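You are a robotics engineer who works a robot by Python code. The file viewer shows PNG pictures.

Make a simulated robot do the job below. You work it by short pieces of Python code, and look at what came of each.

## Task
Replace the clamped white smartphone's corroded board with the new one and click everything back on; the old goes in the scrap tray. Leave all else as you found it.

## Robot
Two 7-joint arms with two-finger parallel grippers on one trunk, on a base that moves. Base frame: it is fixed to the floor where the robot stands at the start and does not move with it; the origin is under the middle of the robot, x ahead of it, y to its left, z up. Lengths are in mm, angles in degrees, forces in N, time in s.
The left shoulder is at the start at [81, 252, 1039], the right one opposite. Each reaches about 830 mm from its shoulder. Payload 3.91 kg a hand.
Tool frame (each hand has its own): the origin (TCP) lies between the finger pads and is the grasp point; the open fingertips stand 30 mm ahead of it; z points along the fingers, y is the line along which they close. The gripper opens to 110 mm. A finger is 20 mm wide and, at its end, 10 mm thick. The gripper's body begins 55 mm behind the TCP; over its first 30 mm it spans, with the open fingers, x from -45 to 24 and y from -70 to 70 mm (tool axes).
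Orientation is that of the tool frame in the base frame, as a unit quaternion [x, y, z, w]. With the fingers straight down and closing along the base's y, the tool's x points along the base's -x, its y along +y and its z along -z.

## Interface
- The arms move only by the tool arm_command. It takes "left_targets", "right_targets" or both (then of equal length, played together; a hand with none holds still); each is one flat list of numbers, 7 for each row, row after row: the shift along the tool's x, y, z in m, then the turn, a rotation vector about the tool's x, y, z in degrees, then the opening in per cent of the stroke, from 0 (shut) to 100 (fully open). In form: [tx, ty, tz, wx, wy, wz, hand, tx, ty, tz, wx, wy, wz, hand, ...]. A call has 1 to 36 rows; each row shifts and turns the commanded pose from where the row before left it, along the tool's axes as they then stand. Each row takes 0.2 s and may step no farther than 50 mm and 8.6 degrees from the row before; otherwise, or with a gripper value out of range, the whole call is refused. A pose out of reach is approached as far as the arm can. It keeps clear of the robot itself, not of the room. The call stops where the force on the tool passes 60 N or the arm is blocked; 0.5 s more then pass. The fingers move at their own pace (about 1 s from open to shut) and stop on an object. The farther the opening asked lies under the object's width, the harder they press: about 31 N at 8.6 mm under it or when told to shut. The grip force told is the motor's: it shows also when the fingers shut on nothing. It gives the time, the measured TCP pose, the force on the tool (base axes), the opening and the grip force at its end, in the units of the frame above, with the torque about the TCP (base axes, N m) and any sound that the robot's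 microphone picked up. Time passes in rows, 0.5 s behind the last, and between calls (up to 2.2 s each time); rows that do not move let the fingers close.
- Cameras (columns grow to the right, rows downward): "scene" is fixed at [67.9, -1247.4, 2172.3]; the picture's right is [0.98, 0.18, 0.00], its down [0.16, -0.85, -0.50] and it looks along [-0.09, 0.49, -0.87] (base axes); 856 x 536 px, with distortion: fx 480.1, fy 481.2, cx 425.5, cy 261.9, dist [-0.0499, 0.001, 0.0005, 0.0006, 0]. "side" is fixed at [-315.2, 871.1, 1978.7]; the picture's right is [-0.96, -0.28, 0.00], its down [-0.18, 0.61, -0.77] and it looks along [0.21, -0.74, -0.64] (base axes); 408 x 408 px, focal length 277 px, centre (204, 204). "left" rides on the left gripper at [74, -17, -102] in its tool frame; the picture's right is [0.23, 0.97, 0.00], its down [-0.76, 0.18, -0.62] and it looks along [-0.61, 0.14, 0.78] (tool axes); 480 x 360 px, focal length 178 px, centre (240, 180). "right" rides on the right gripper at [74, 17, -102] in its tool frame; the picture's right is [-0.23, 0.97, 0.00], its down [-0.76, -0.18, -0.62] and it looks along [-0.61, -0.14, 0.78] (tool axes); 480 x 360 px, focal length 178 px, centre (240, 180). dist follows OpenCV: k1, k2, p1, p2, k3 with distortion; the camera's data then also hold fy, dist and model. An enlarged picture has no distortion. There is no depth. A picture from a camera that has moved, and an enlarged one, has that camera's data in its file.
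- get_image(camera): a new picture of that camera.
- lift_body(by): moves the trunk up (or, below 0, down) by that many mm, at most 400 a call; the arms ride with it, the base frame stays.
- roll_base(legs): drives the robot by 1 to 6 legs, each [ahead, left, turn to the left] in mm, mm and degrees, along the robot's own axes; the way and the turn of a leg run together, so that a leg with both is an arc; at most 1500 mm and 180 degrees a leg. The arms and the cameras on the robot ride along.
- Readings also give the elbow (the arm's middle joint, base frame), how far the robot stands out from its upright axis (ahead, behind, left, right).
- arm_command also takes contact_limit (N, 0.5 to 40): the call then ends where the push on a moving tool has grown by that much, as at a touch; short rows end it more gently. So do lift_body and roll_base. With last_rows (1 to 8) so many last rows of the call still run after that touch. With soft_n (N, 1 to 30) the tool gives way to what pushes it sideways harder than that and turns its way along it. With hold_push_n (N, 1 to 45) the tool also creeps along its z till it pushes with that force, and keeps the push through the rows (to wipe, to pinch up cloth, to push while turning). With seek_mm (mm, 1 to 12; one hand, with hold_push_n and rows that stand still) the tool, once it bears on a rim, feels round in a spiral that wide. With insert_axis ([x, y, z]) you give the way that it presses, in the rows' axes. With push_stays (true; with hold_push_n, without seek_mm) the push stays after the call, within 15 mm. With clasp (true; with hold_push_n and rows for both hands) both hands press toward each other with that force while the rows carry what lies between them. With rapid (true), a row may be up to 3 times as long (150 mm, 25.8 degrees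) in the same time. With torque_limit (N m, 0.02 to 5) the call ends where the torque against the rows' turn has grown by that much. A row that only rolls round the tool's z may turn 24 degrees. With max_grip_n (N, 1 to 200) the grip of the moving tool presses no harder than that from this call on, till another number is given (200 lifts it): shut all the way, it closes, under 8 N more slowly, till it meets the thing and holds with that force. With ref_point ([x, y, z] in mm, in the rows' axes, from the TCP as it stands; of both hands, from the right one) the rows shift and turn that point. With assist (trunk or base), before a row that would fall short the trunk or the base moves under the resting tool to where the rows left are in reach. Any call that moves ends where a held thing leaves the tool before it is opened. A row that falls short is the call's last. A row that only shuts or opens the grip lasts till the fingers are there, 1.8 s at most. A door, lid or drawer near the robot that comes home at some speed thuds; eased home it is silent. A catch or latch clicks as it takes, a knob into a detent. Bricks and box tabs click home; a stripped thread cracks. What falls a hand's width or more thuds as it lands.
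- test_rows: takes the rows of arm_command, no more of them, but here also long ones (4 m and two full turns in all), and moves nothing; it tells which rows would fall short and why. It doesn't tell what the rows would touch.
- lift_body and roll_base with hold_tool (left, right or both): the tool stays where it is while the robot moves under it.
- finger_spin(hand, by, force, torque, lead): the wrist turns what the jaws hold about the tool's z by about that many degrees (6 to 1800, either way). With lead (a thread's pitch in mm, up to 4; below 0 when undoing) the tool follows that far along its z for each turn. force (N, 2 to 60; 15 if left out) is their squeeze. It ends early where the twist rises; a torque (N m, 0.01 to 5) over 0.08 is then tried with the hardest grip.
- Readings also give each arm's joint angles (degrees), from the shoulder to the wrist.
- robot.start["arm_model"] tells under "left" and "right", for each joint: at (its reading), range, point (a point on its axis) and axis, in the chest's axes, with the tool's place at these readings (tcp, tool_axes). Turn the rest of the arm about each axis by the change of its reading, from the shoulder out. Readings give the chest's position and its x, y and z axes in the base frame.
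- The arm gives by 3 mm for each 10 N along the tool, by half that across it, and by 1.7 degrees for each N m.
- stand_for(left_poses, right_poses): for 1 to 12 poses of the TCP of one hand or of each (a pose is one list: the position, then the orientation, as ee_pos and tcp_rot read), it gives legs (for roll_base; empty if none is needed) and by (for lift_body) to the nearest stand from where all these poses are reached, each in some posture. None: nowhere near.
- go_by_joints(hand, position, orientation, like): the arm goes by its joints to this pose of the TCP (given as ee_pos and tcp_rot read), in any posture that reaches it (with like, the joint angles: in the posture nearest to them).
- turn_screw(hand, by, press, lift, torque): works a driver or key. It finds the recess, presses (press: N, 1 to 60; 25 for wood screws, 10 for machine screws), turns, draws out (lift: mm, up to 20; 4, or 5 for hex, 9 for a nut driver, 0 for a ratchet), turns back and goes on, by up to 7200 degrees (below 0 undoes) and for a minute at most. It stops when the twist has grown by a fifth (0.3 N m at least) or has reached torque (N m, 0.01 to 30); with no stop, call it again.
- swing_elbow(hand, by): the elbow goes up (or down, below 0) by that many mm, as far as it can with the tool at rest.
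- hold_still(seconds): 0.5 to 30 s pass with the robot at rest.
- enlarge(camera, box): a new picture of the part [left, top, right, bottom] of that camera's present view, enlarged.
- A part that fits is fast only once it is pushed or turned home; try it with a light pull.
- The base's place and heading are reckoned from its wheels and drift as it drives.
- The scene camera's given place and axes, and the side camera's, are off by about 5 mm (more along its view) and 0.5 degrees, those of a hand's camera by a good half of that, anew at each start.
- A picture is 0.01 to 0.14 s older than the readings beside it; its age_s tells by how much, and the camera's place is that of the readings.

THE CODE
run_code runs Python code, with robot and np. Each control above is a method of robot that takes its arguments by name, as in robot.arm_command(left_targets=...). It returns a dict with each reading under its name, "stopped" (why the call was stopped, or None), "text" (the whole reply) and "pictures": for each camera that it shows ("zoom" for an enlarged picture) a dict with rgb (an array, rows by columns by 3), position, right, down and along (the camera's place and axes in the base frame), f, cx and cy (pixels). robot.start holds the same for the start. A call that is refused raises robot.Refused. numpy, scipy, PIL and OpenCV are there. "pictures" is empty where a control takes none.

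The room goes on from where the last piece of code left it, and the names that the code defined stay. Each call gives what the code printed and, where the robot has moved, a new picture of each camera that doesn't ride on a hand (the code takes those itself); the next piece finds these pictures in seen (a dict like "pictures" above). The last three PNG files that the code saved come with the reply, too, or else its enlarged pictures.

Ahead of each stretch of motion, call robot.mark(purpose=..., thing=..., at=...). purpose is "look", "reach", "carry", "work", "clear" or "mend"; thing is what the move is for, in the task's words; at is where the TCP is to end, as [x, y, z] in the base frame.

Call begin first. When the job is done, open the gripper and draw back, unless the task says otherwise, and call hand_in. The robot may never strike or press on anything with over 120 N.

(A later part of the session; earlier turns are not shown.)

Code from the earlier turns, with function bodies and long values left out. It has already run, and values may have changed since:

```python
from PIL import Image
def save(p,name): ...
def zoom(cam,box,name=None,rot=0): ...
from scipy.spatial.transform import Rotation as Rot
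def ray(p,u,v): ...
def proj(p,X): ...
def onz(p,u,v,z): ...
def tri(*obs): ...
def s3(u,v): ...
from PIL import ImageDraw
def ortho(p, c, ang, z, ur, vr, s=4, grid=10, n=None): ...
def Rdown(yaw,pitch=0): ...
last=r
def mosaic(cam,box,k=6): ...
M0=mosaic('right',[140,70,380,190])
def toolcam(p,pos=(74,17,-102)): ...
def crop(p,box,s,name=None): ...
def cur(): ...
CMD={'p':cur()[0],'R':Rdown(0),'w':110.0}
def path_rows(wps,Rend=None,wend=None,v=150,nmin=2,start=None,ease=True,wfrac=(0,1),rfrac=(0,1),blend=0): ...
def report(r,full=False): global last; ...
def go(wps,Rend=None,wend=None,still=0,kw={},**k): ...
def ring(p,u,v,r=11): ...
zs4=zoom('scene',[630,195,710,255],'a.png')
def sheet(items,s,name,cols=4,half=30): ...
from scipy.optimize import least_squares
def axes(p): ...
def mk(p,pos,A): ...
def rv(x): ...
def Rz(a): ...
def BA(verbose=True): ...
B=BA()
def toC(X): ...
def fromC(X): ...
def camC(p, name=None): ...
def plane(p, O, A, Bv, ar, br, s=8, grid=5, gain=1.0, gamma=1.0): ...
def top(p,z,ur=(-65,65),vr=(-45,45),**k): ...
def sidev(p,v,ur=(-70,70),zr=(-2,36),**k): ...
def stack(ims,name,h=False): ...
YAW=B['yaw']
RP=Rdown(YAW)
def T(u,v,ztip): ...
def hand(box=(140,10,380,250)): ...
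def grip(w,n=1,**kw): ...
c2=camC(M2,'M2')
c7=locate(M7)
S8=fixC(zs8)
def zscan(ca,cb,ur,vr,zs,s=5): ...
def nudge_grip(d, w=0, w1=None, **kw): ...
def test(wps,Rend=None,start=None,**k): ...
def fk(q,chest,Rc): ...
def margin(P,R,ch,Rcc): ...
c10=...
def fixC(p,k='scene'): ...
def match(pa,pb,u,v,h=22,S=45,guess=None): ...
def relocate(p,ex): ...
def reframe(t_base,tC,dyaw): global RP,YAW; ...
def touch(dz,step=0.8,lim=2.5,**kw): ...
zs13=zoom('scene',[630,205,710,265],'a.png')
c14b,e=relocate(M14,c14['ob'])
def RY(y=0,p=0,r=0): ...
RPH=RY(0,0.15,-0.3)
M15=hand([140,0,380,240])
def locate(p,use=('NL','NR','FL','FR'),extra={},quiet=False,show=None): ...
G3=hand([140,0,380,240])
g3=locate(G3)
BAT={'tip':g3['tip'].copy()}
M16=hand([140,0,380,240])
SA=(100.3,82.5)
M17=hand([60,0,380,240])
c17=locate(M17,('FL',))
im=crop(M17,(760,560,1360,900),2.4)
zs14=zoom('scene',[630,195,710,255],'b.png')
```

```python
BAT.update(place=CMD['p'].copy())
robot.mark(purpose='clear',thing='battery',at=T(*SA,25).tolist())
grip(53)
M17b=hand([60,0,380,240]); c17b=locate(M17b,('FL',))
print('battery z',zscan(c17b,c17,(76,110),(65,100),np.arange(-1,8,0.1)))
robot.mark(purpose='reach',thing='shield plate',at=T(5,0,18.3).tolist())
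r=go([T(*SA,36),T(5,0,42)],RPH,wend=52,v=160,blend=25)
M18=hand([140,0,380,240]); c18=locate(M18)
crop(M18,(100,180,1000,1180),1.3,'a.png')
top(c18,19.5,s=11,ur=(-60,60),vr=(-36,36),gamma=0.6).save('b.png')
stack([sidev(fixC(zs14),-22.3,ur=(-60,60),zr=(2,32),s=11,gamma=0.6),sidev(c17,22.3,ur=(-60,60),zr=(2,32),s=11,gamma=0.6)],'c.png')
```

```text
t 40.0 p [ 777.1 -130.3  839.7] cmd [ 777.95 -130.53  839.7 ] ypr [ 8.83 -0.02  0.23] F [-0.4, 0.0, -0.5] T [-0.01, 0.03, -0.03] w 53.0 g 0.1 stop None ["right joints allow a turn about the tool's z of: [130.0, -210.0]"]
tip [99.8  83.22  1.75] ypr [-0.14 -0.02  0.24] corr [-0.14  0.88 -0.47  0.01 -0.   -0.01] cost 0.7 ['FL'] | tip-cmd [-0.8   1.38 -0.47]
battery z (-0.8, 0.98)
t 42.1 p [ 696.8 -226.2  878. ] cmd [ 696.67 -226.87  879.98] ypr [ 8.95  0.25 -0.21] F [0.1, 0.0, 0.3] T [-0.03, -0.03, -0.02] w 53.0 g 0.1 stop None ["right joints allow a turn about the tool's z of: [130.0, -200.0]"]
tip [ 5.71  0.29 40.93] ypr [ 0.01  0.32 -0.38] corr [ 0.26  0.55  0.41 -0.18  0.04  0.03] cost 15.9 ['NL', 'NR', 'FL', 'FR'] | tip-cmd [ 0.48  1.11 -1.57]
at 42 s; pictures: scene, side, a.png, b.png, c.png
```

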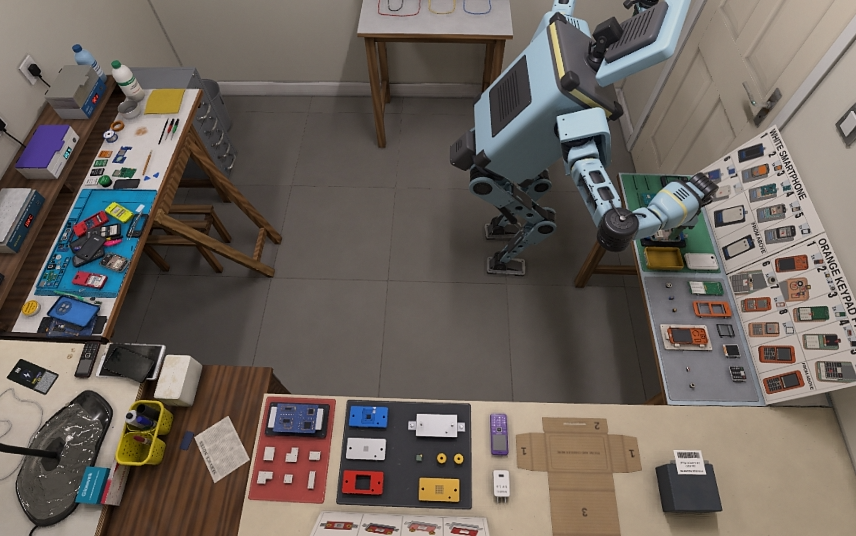

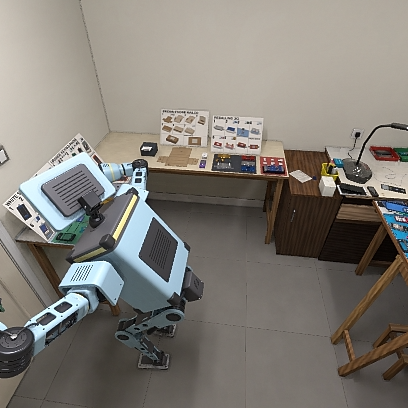

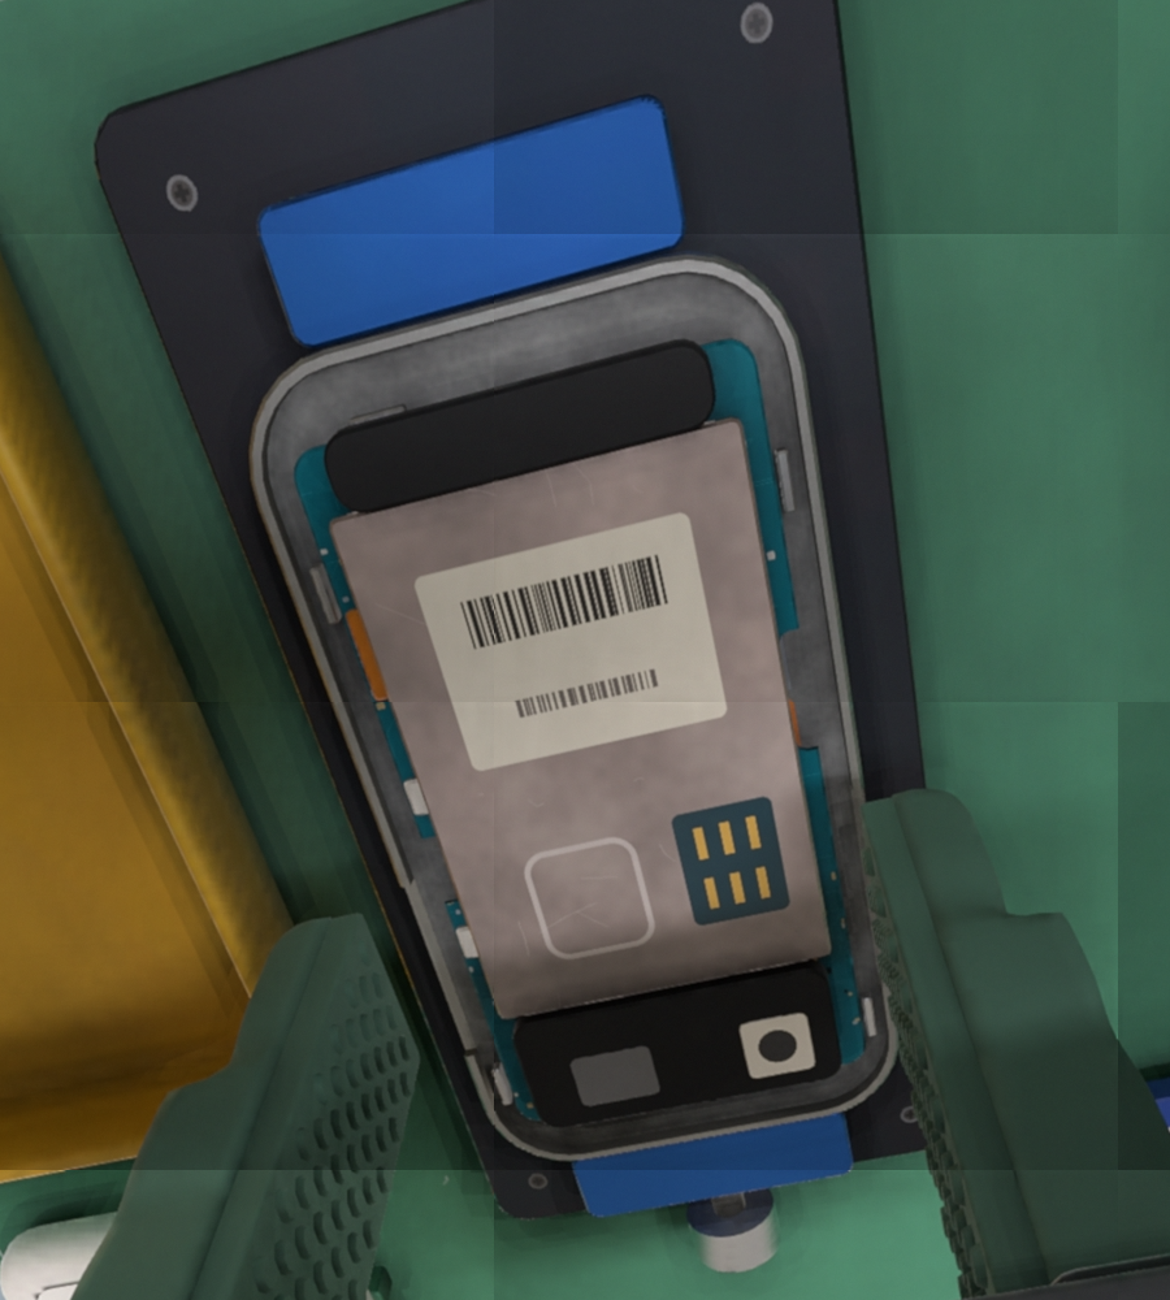

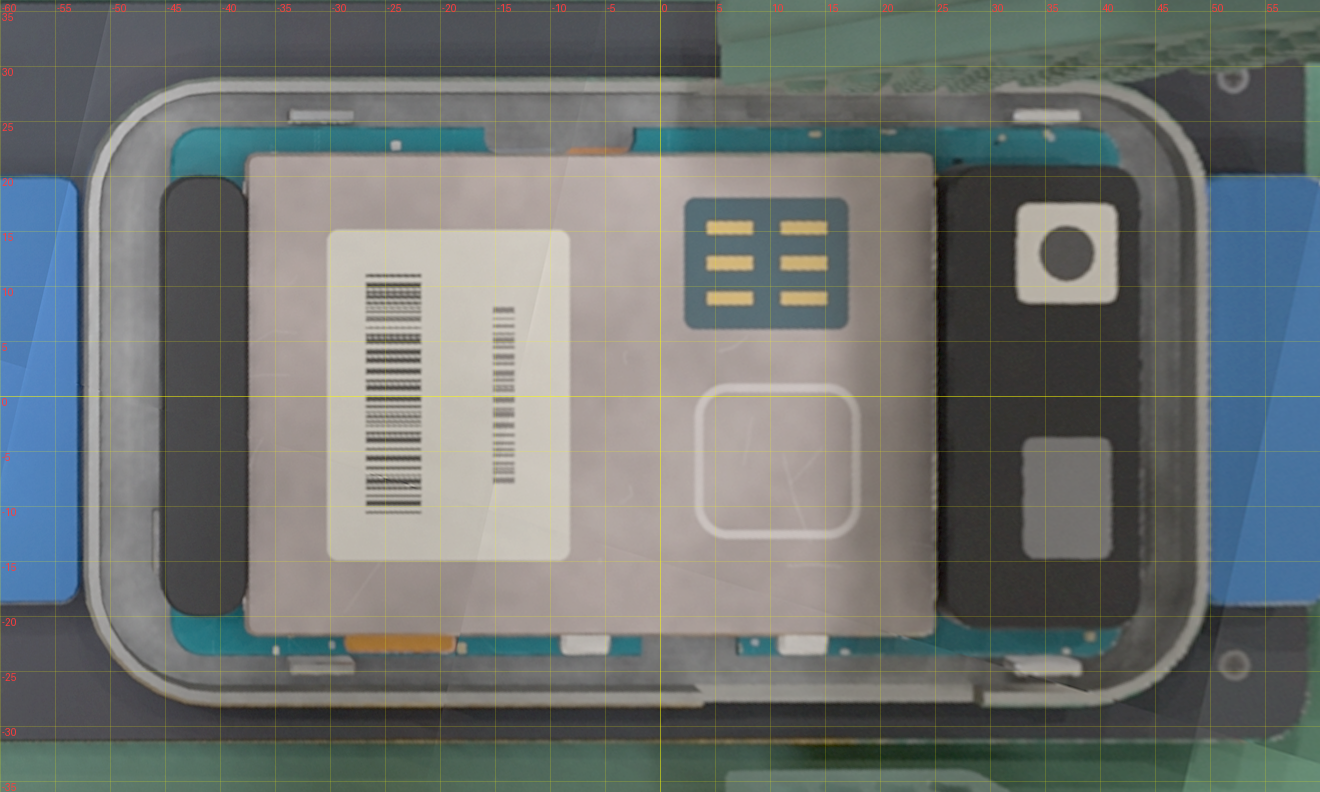

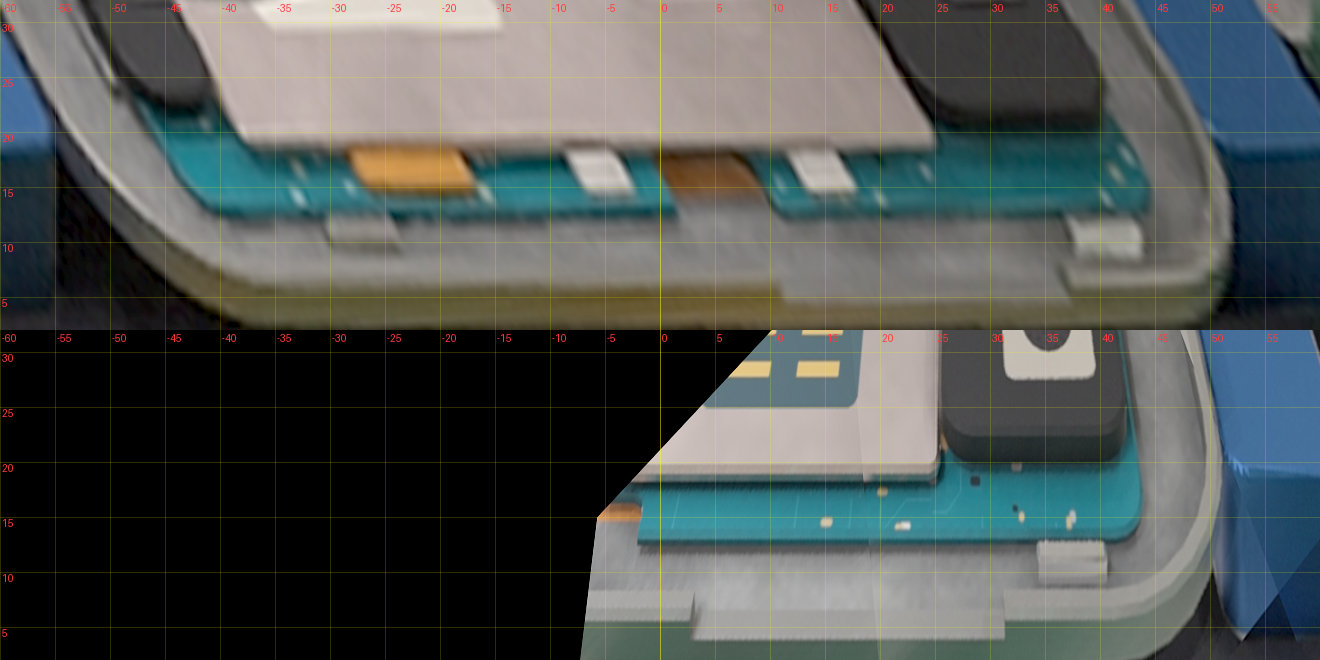

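```python
c18=locate(M18,('NL','NR','FR'))
S14=fixC(zs14); S13=fixC(zs13)
zz=np.arange(12,24,0.05)
for nm,ca,cb,ur,vr in [('shield ring',c18,S14,(1,21),(-15,3)),('shield sim c17',c18,c17,(6,19),(8,20)),('white1',c18,S14,(-9.5,-2),(-25,-22.5)),('white2',c18,S14,(10,18),(-25,-22.5)),('orange',c18,S14,(-30,-17),(-25,-22.5)),
   ('board specks L',c18,c17,(12,26),(23,24.6)),('board specks L c10',c18,c10,(12,26),(23,24.6)),('board specks L2',c18,c17,(30,41),(22.8,24.6)),('board R',c18,S14,(-38,-31),(-24.6,-22.5)),('board R2',c18,S14,(36,44),(-24.6,-21.5)),('cam',c18,S14,(28,42),(7,19)),('cam c17',c18,c17,(28,42),(7,19)),('rim near',c14b,S13,(-54,-48),(-28,-20)),('rim far',c18,c17,(40,52),(20,30))]:
    print(nm,zscan(ca,cb,ur,vr,zz,s=10))
z=17.0
stack([top(c18,z,(-5,55),(15,33),s=20,gamma=0.6),top(c17,z,(-5,55),(15,33),s=20,gamma=0.6),top(c10,z,(-5,55),(15,33),s=20,gamma=0.6)],'a.png')
stack([top(c18,z,(-35,45),(-33,-15),s=16,gamma=0.6),top(S14,z,(-35,45),(-33,-15),s=16,gamma=0.6)],'b.png')
print(c17['position'],c10['position'],c18['position'])
```

```text
tip [ 5.68  0.23 41.11] ypr [ 0.05  0.28 -0.21] corr [ 0.23  0.39  0.59 -0.    0.03  0.07] cost 0.9 ['NL', 'NR', 'FR'] | tip-cmd [ 0.45  1.04 -1.39]
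shield ring (18.85, 0.86)
shield sim c17 (19.05, 0.82)
white1 (17.35, 0.98)
white2 (17.35, 0.98)
orange (17.55, 0.8)
board specks L (16.95, 0.9)
board specks L c10 (16.95, 0.84)
board specks L2 (17.0, 0.96)
board R (16.85, 0.69)
board R2 (16.95, 0.6)
cam (20.95, 0.98)
cam c17 (21.2, 0.99)
rim near (16.5, 0.87)
rim far (17.05, 0.7)
[ 27.38 102.32 135.49] [ -9.7  186.38 176.52] [-66.15  20.12 175.08]
at 42 s; pictures: a.png, b.png
```

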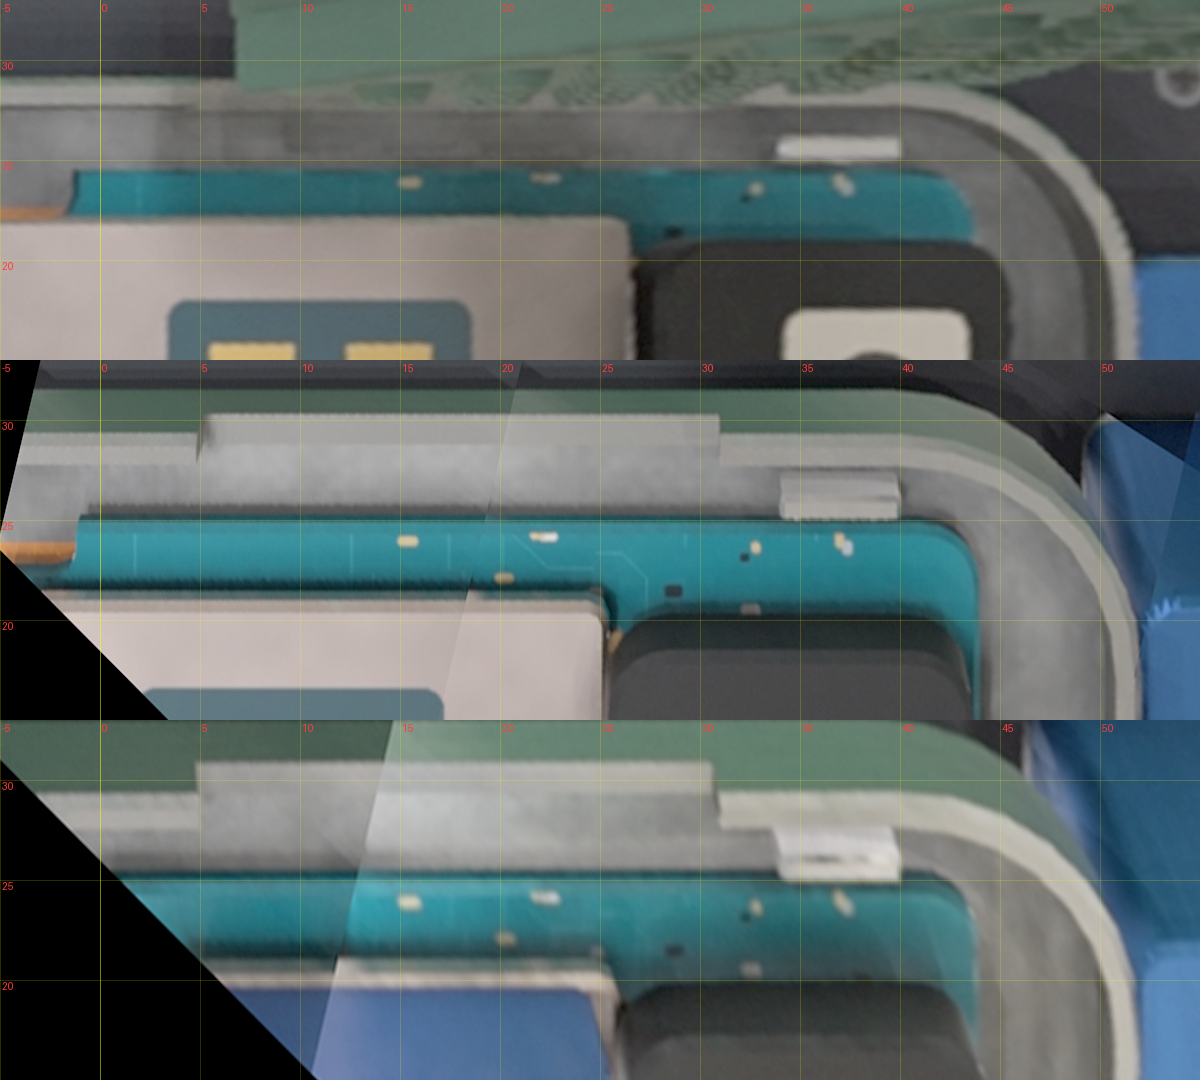

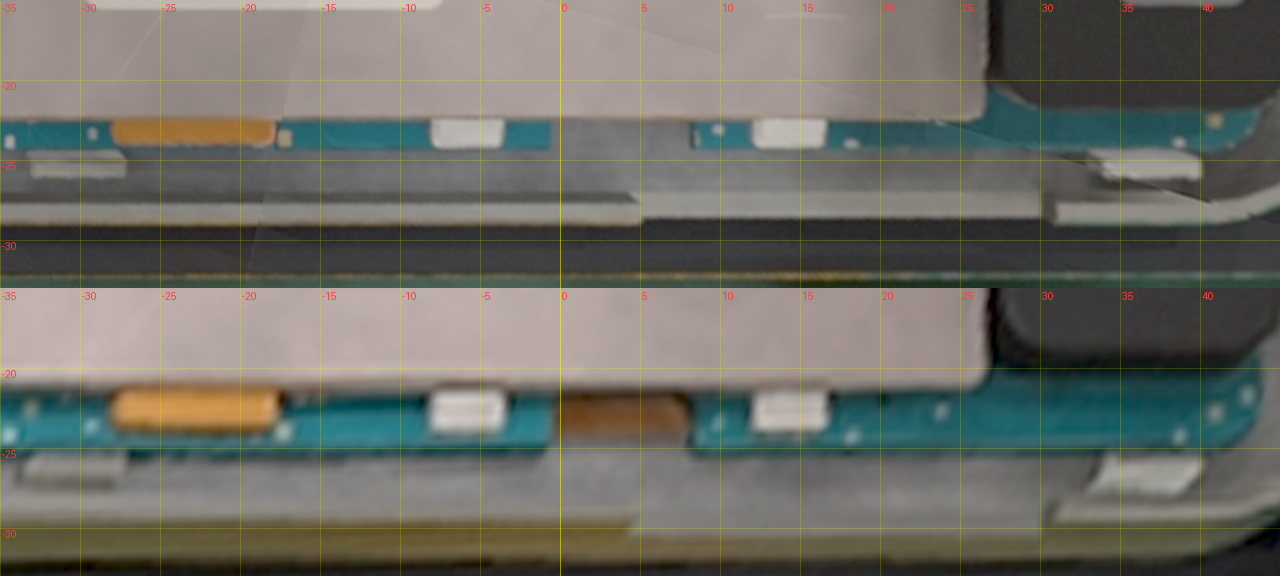

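```python
def drawtips(pc,c,w,box,s,gamma=0.6):
    im=crop(pc,box,s); im=Image.fromarray((255*(np.asarray(im)/255.)**gamma).astype(np.uint8)); d=ImageDraw.Draw(im)
    for sy in(1,-1):
        P=[c['tC']+c['RC']@np.array([x,sy*(w/2+0.24+t),30]) for x,t in((9.8,0),(-9.8,0))]
        uv=(proj(pc,np.array(P))-box[:2])*s
        for q in uv: d.ellipse([q[0]-3,q[1]-3,q[0]+3,q[1]+3],outline=(255,0,0))
        d.line([tuple(uv[0]),tuple(uv[1])],fill=(255,0,0))
    return im
stack([drawtips(S8,c7,67.0,(330,100,440,150),9),drawtips(fixC(zs4),c2,76.7,(330,190,440,240),9)],'a.png')
print(last['right_joint angles'])
```

```text
[-37.3, 95.8, 74.0, 118.2, 93.2, -92.3, 34.2]
at 42 s; pictures: a.png
```

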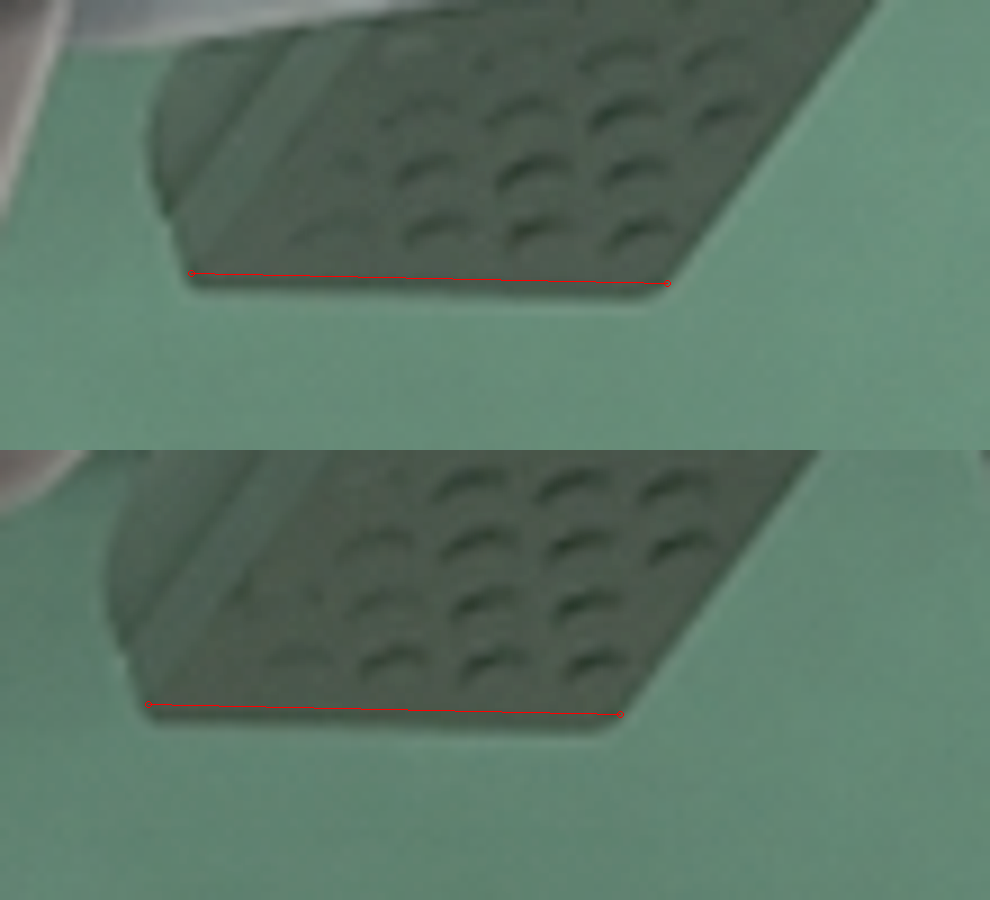

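```python
OFF=np.array([0,-0.7,0.8])
r=go([T(0,0,21.0)],wend=47.5,v=60)
M19=hand([140,0,380,240]); c19=locate(M19,('NL','NR','FR'))
crop(M19,(100,380,1000,1280),1.0,'a.png')
```

```text
t 43.0 p [ 690.8 -228.   857.4] cmd [ 691.33 -227.75  859.28] ypr [ 8.95  0.25 -0.21] F [-1.1, -0.1, 0.3] T [0.06, -0.02, -0.02] w 47.6 g 0.1 stop None ["right joints allow a turn about the tool's z of: [130.0, -200.0]"]
tip [-1.48 -0.25 20.31] ypr [ 0.03  0.26 -0.21] corr [-0.77  0.6   0.39  0.    0.01  0.05] cost 1.0 ['NL', 'NR'] | tip-cmd [-1.29  0.6  -1.5 ]
at 43 s; pictures: scene, side, a.png
```

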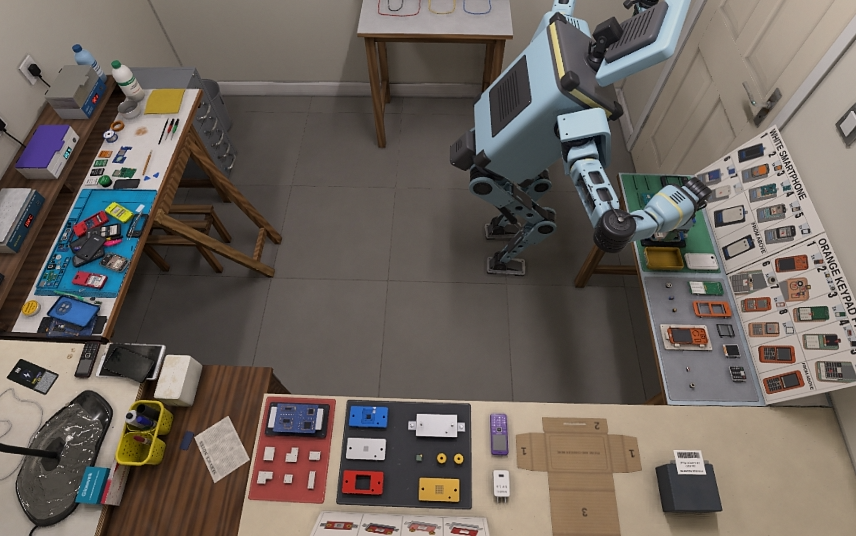

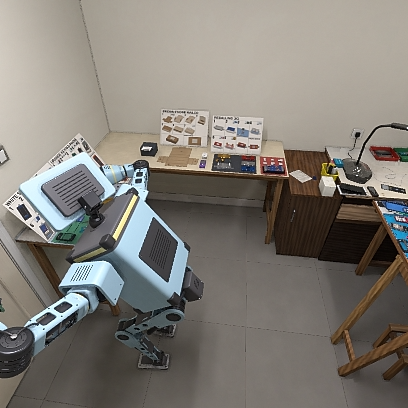

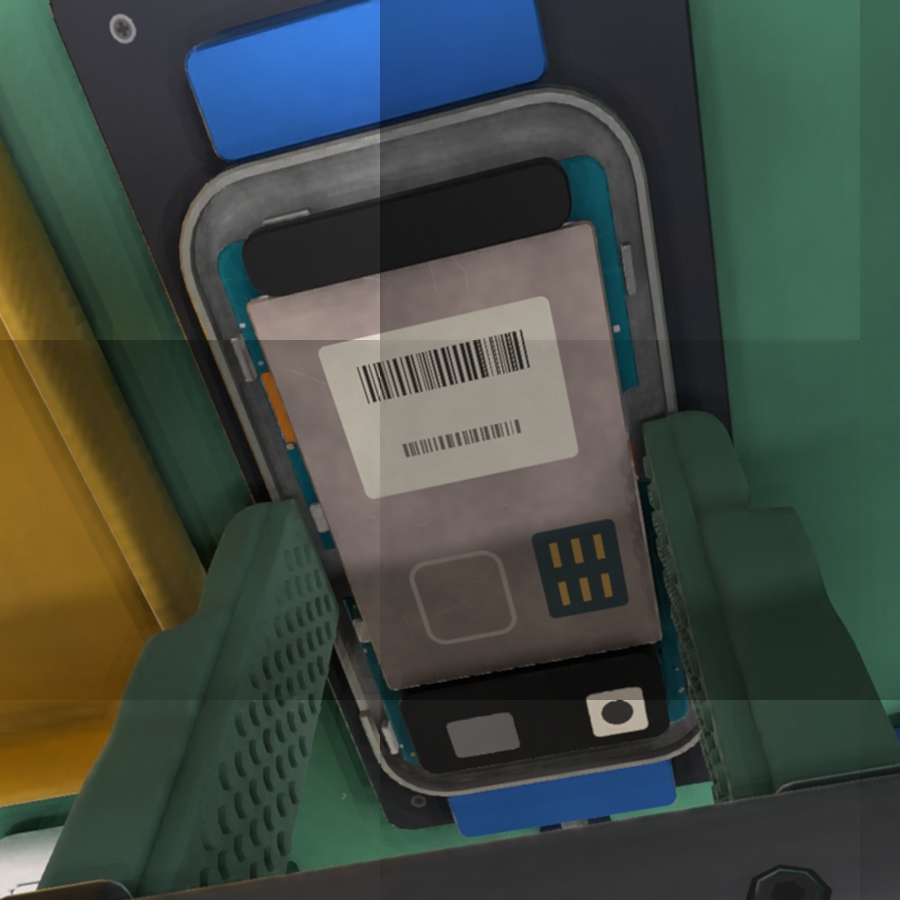

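```python
r=go([CMD['p']+[0,0,-4.0]],v=8,still=3); print([l for l in r['text'].split('\n') if 'mean' in l])
M20=hand([140,0,380,240]); c20=locate(M20,('NL','NR','FR'))
crop(M20,(100,380,1000,1280),1.0,'a.png')
```

```text
t 44.5 p [ 691.  -227.9  857.3] cmd [ 691.33 -227.75  855.28] ypr [ 9.06  0.25 -0.21] F [-2.8, -2.3, 10.3] T [0.04, 0.07, 0.03] w 47.4 g 0.0 stop None ["right joints allow a turn about the tool's z of: [130.0, -200.0]"]
['left_mean force: [0.09, 0.13, -0.08]', 'right_mean force: [-3.89, -1.6, 9.59]']
tip [-1.26 -0.14 20.19] ypr [ 0.07  0.26 -0.2 ] corr [-0.78  0.64  0.37  0.    0.01 -0.03] cost 0.9 ['NL', 'NR'] | tip-cmd [-1.08  0.71  2.39]
at 45 s; pictures: scene, side, a.png
```

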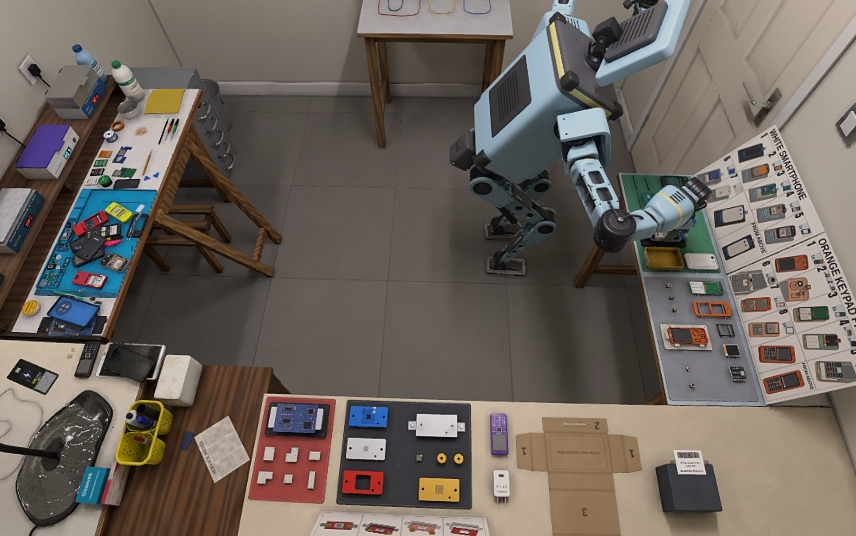

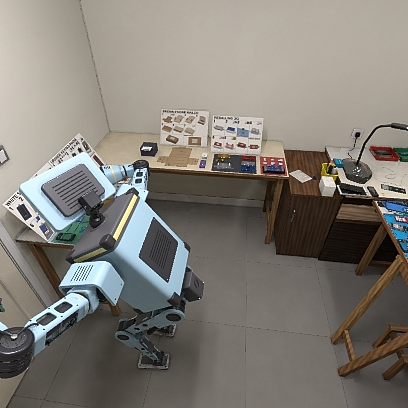

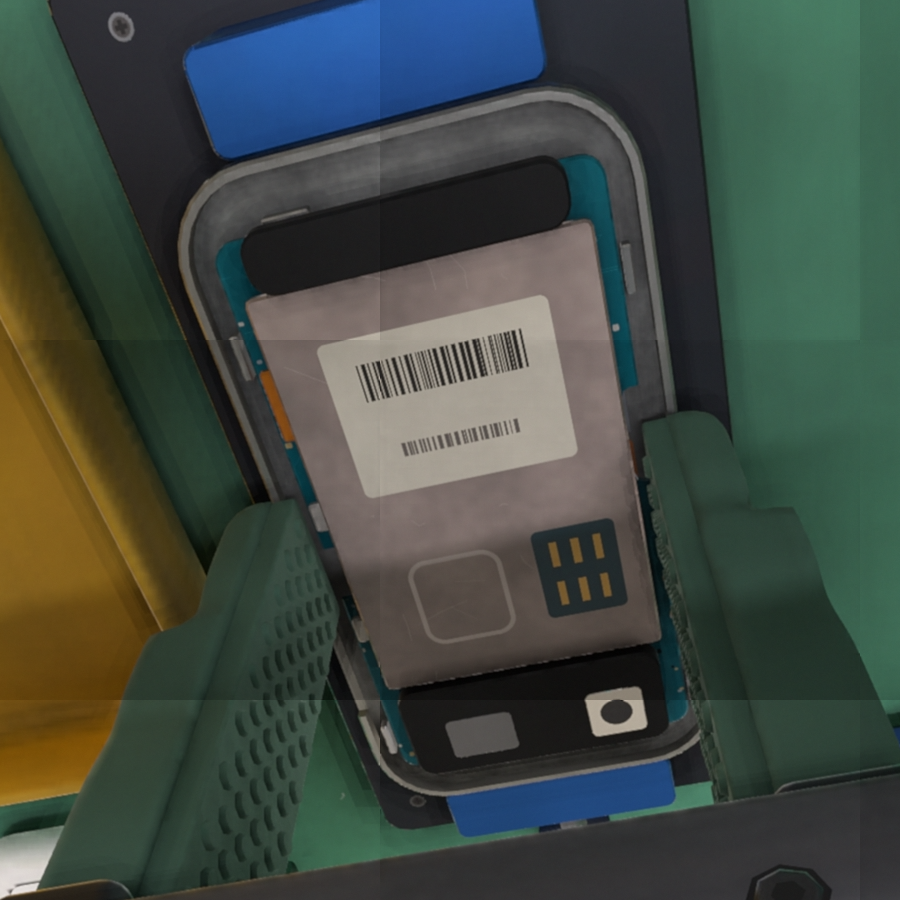

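```python
zs15=zoom('scene',[630,205,710,265],'b.png'); S15=fixC(zs15)
drawtips(S15,c20,47.4,(320,230,500,360),7).save('a.png')
ims=[]
ct=mk(M20,B['hp'],B['hR'])
def tipsheet(P,sy):
    q=proj(mk(P,B['hp'],B['hR']),np.array([[9.8,sy*(P['w']/2+0.24),30],[-9.8,sy*(P['w']/2+0.24),30]]))
    u0,v0=int(q[:,0].mean()-70),int(q[:,1].mean()-100); s=4
    im=crop(P,(u0,v0,u0+140,v0+200),s); im=Image.fromarray((255*(np.asarray(im)/255.)**0.5).astype(np.uint8)); d=ImageDraw.Draw(im)
    for a in (q-(u0,v0))*s: d.ellipse([a[0]-4,a[1]-4,a[0]+4,a[1]+4],outline=(255,0,0))
    return im
stack([tipsheet(M20,-1),tipsheet(M20,1)],'c.png',h=True)
```

```text
at 45 s; pictures: b.png, a.png, c.png
```

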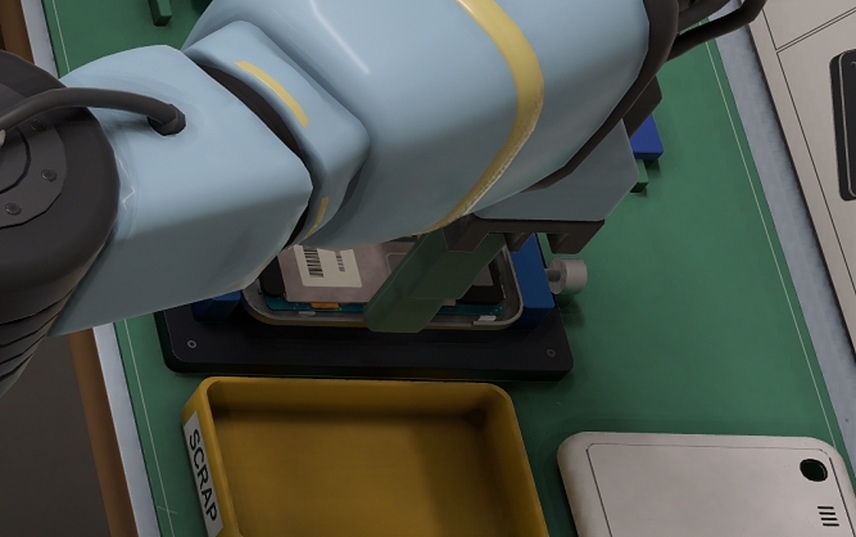

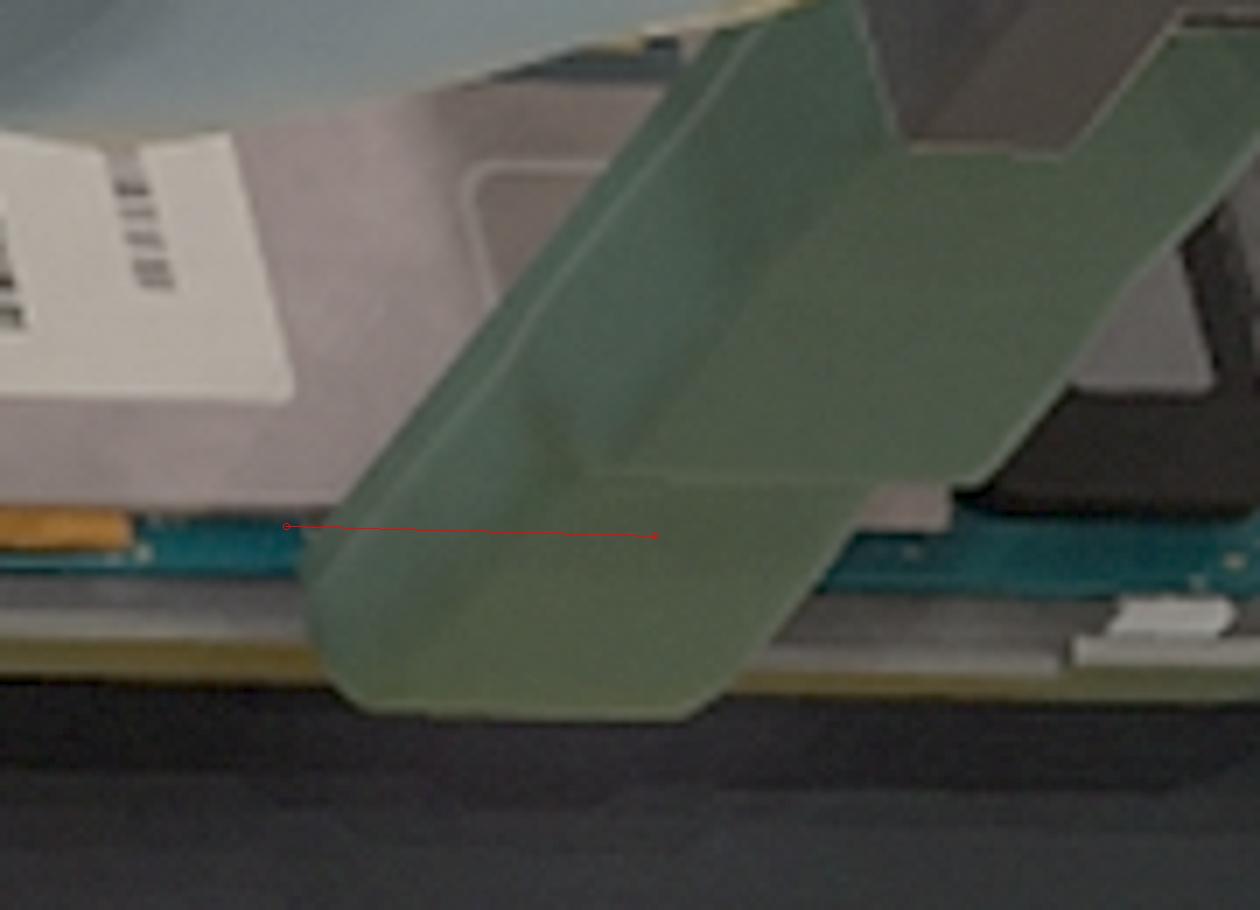

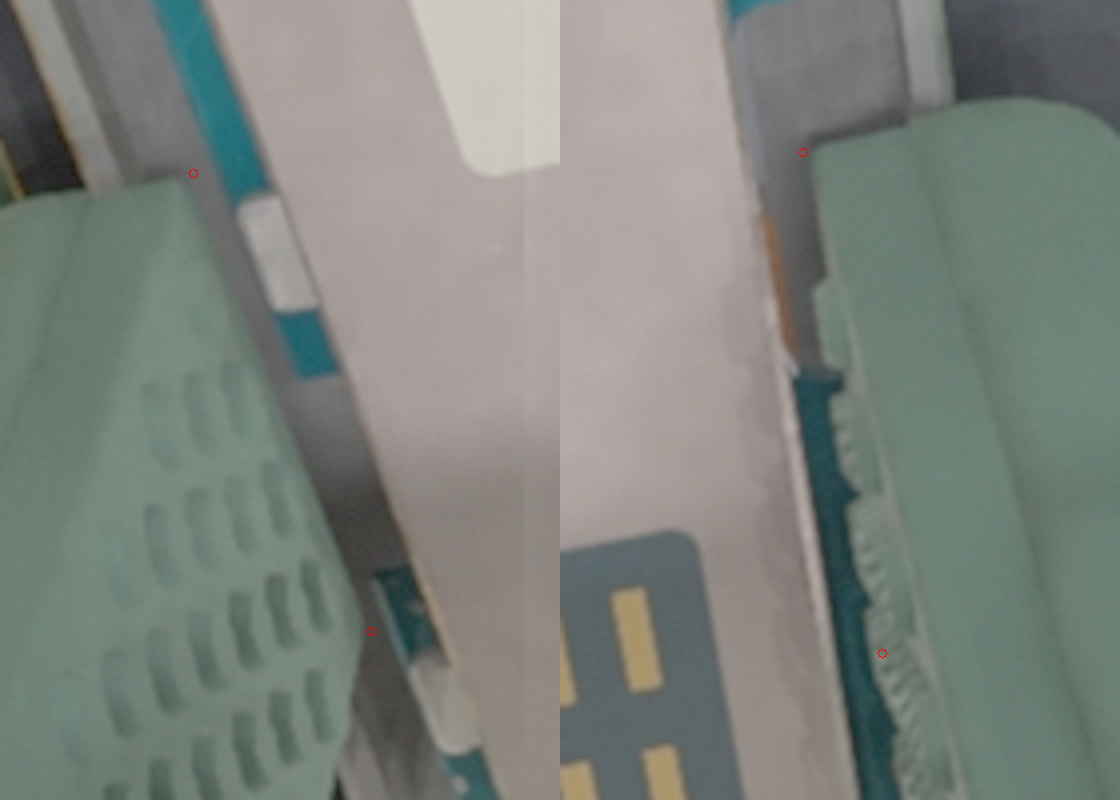

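```python
TIPOFF=np.array([1.1,-0.3,-2.0])
nudge_grip([0,0,3.0],0,max_grip_n=200)
G4=hand([140,0,380,240]); g4=locate(G4,('NL','NR','FR'))
crop(G4,(100,380,1000,1280),1.0,'a.png')
```

```text
t 45.6 p [ 690.9 -226.   858.2] cmd [ 691.33 -227.75  858.28] ypr [8.95 0.11 0.12] F [-0.2, 2.5, 2.1] T [0.06, 0.01, -0.08] w 42.8 g 30.5 stop None ["right joints allow a turn about the tool's z of: [130.0, -200.0]"]
tip [-0.31  0.22 20.4 ] ypr [0.02 0.1  0.11] corr [ 0.15 -0.94 -0.32 -0.01 -0.01  0.04] cost 0.8 ['NL', 'NR'] | tip-cmd [-0.12  1.06 -0.41]
at 46 s; pictures: scene, side, a.png
```

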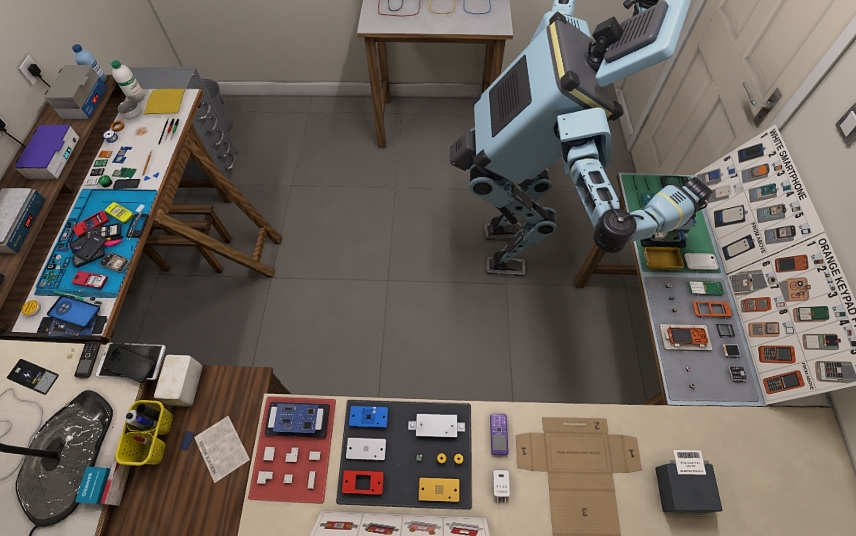

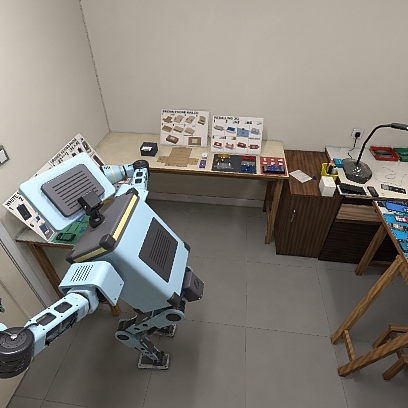

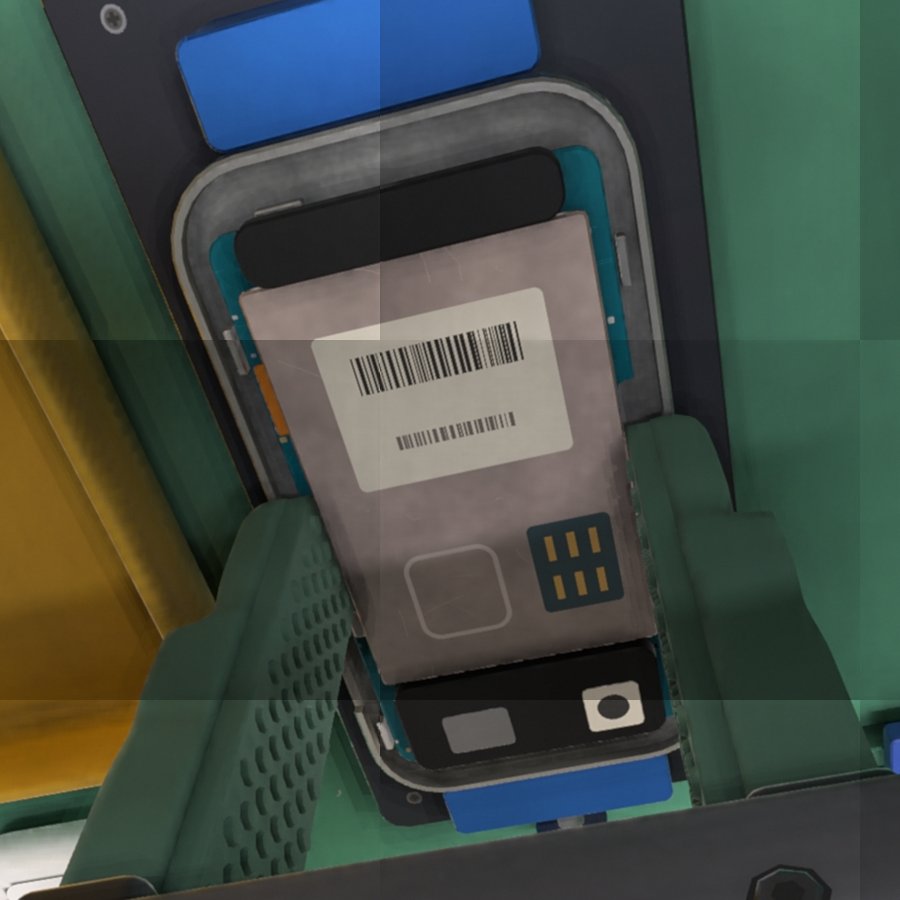

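```python
SH={'tip':g4['tip'].copy(),'ypr':g4['ypr'].copy()}
robot.mark(purpose='work',thing='shield plate: pull off',at=(CMD['p']+[0,0,12]).tolist())
r=go([CMD['p']+[0,0,12]],v=14,kw={'contact_limit':22})
M21=hand([140,0,380,240]); c21=locate(M21,('NL','NR')); 
crop(M21,(100,380,1000,1280),1.2,'a.png')
zs16=zoom('scene',[630,205,710,265],'b.png')
for (u,v) in [(460,750),(620,715),(680,950),(712,1087)]: print(match(G4,M21,u,v,h=20,S=20)[0]-(u,v))
```

```text
t 47.0 p [ 691.2 -228.7  863. ] cmd [ 691.33 -227.75  870.28] ypr [ 8.95  0.37 -0.32] F [0.4, 0.1, 0.8] T [0.0, -0.01, -0.01] w 0.1 g 24.3 stop stopped in row 5 (right hand): the held thing left the tool; the commanded pose is now the measured one ["right joints allow a turn about the tool's z of: [130.0, -200.0]", 'stopped in row 5 (right hand): the held thing left the tool; the commanded pose is now the measured one']
tip [-0.43 -1.13 24.28] ypr [ 0.01  0.35 -0.31] corr [ 0.04  0.65 -1.24  0.01 -0.01  0.03] cost 1.4 ['NL', 'NR'] | tip-cmd [-0.24 -0.29 -8.52]
[ 14.15 -13.16]
[ 11.14 -12.47]
[  8.21 -14.91]
[  7.74 -15.95]
at 47 s; pictures: scene, side, a.png, b.png
```

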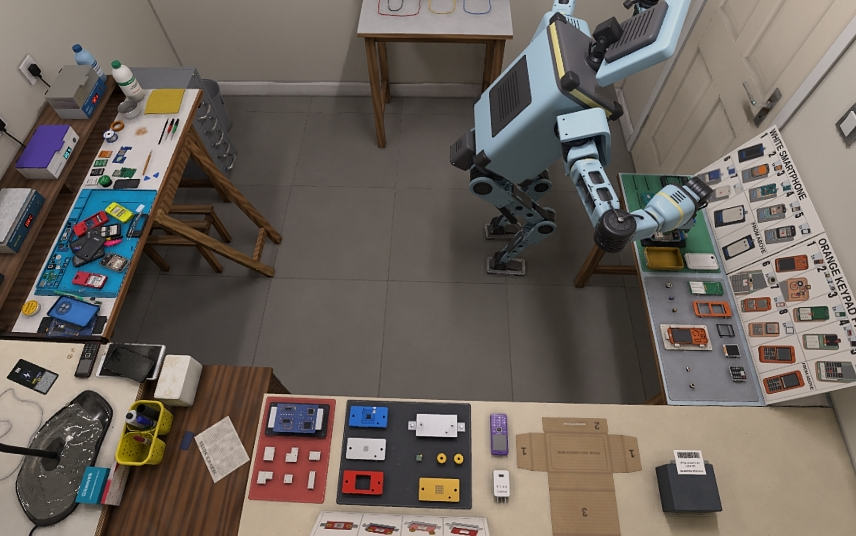

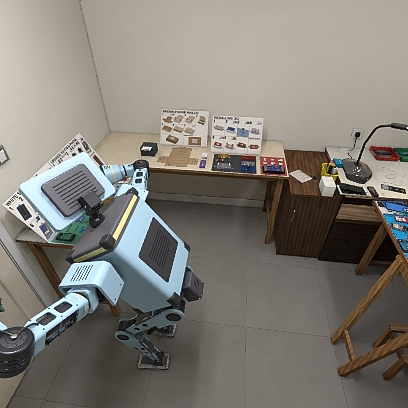

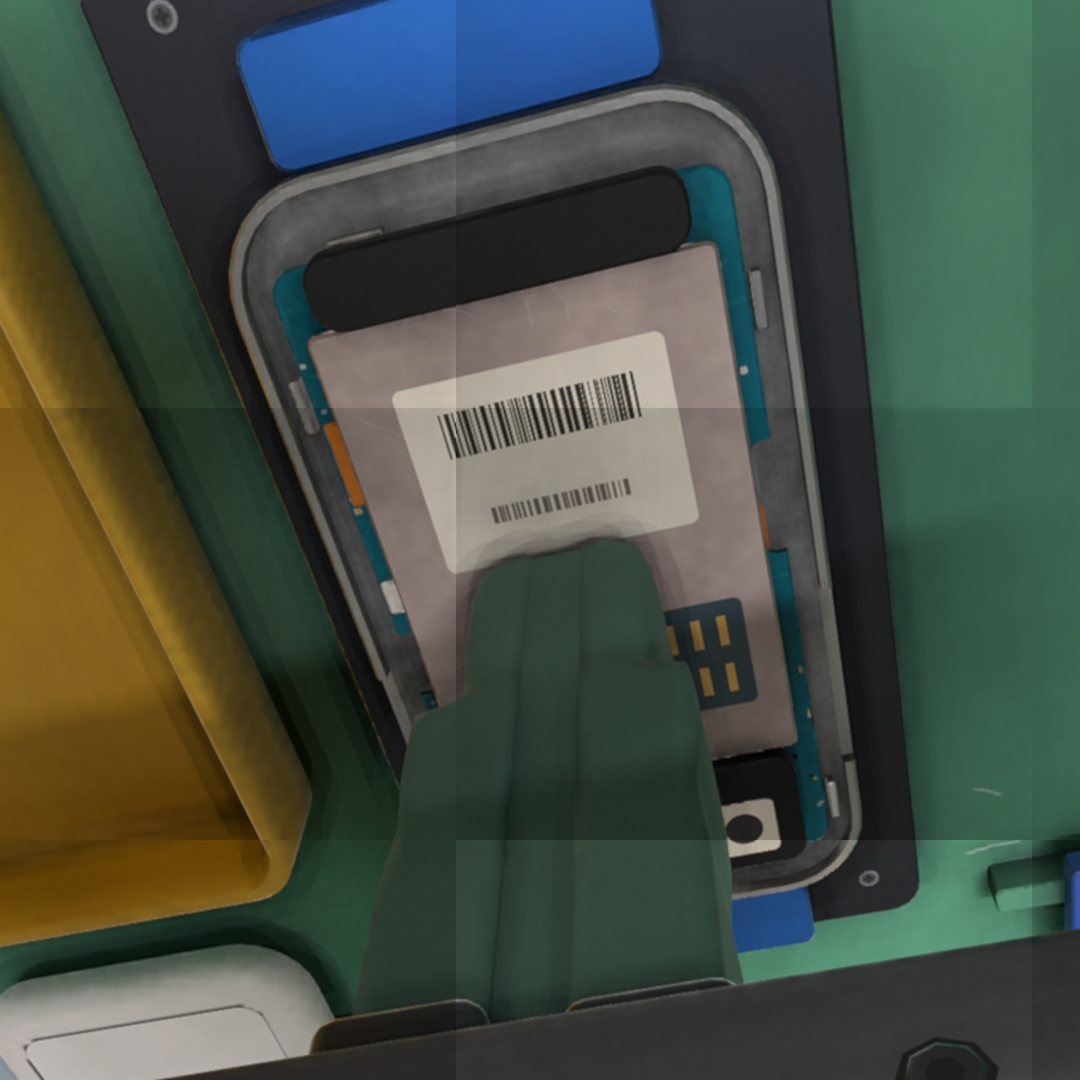

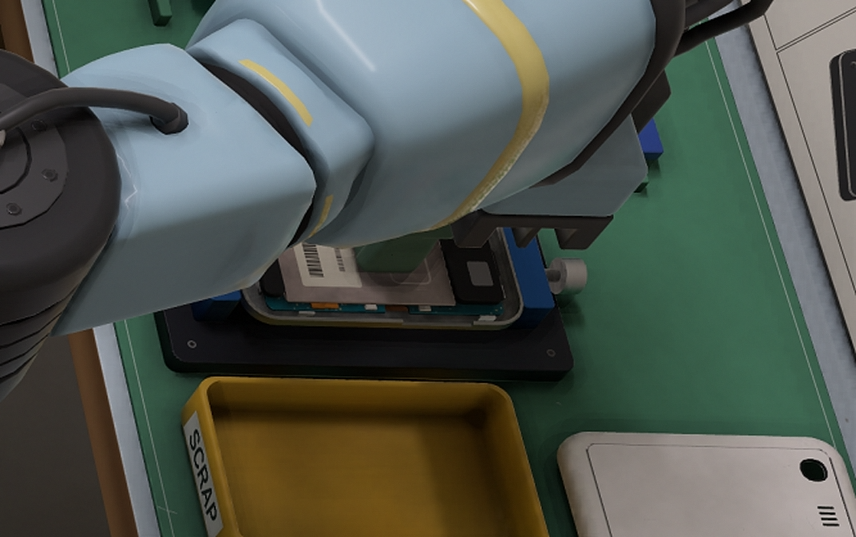

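```python
CMD['p'],CMD['R']=cur(); CMD['R']=Rot.from_quat(last['right_tcp_rot'])
def gam(p,g=0.55):
    o=dict(p); o['rgb']=(255*(p['rgb']/255.)**g).astype(np.uint8); return o
sheet([(gam(M0),1009.6,325.6),(gam(M0),168,507.2),(gam(M21),584.2,834.2),(gam(M21),540.8,844.2),(gam(M18),783,790),(gam(M18),330,886),(gam(M20),768,795),(gam(M20),367,885)],7,'a.png',half=25)
zs17=zoom('scene',[652,228,682,248]); Image.fromarray(gam(zs17)['rgb']).save('b.png')
```

```text
at 47 s; pictures: a.png, b.png
```

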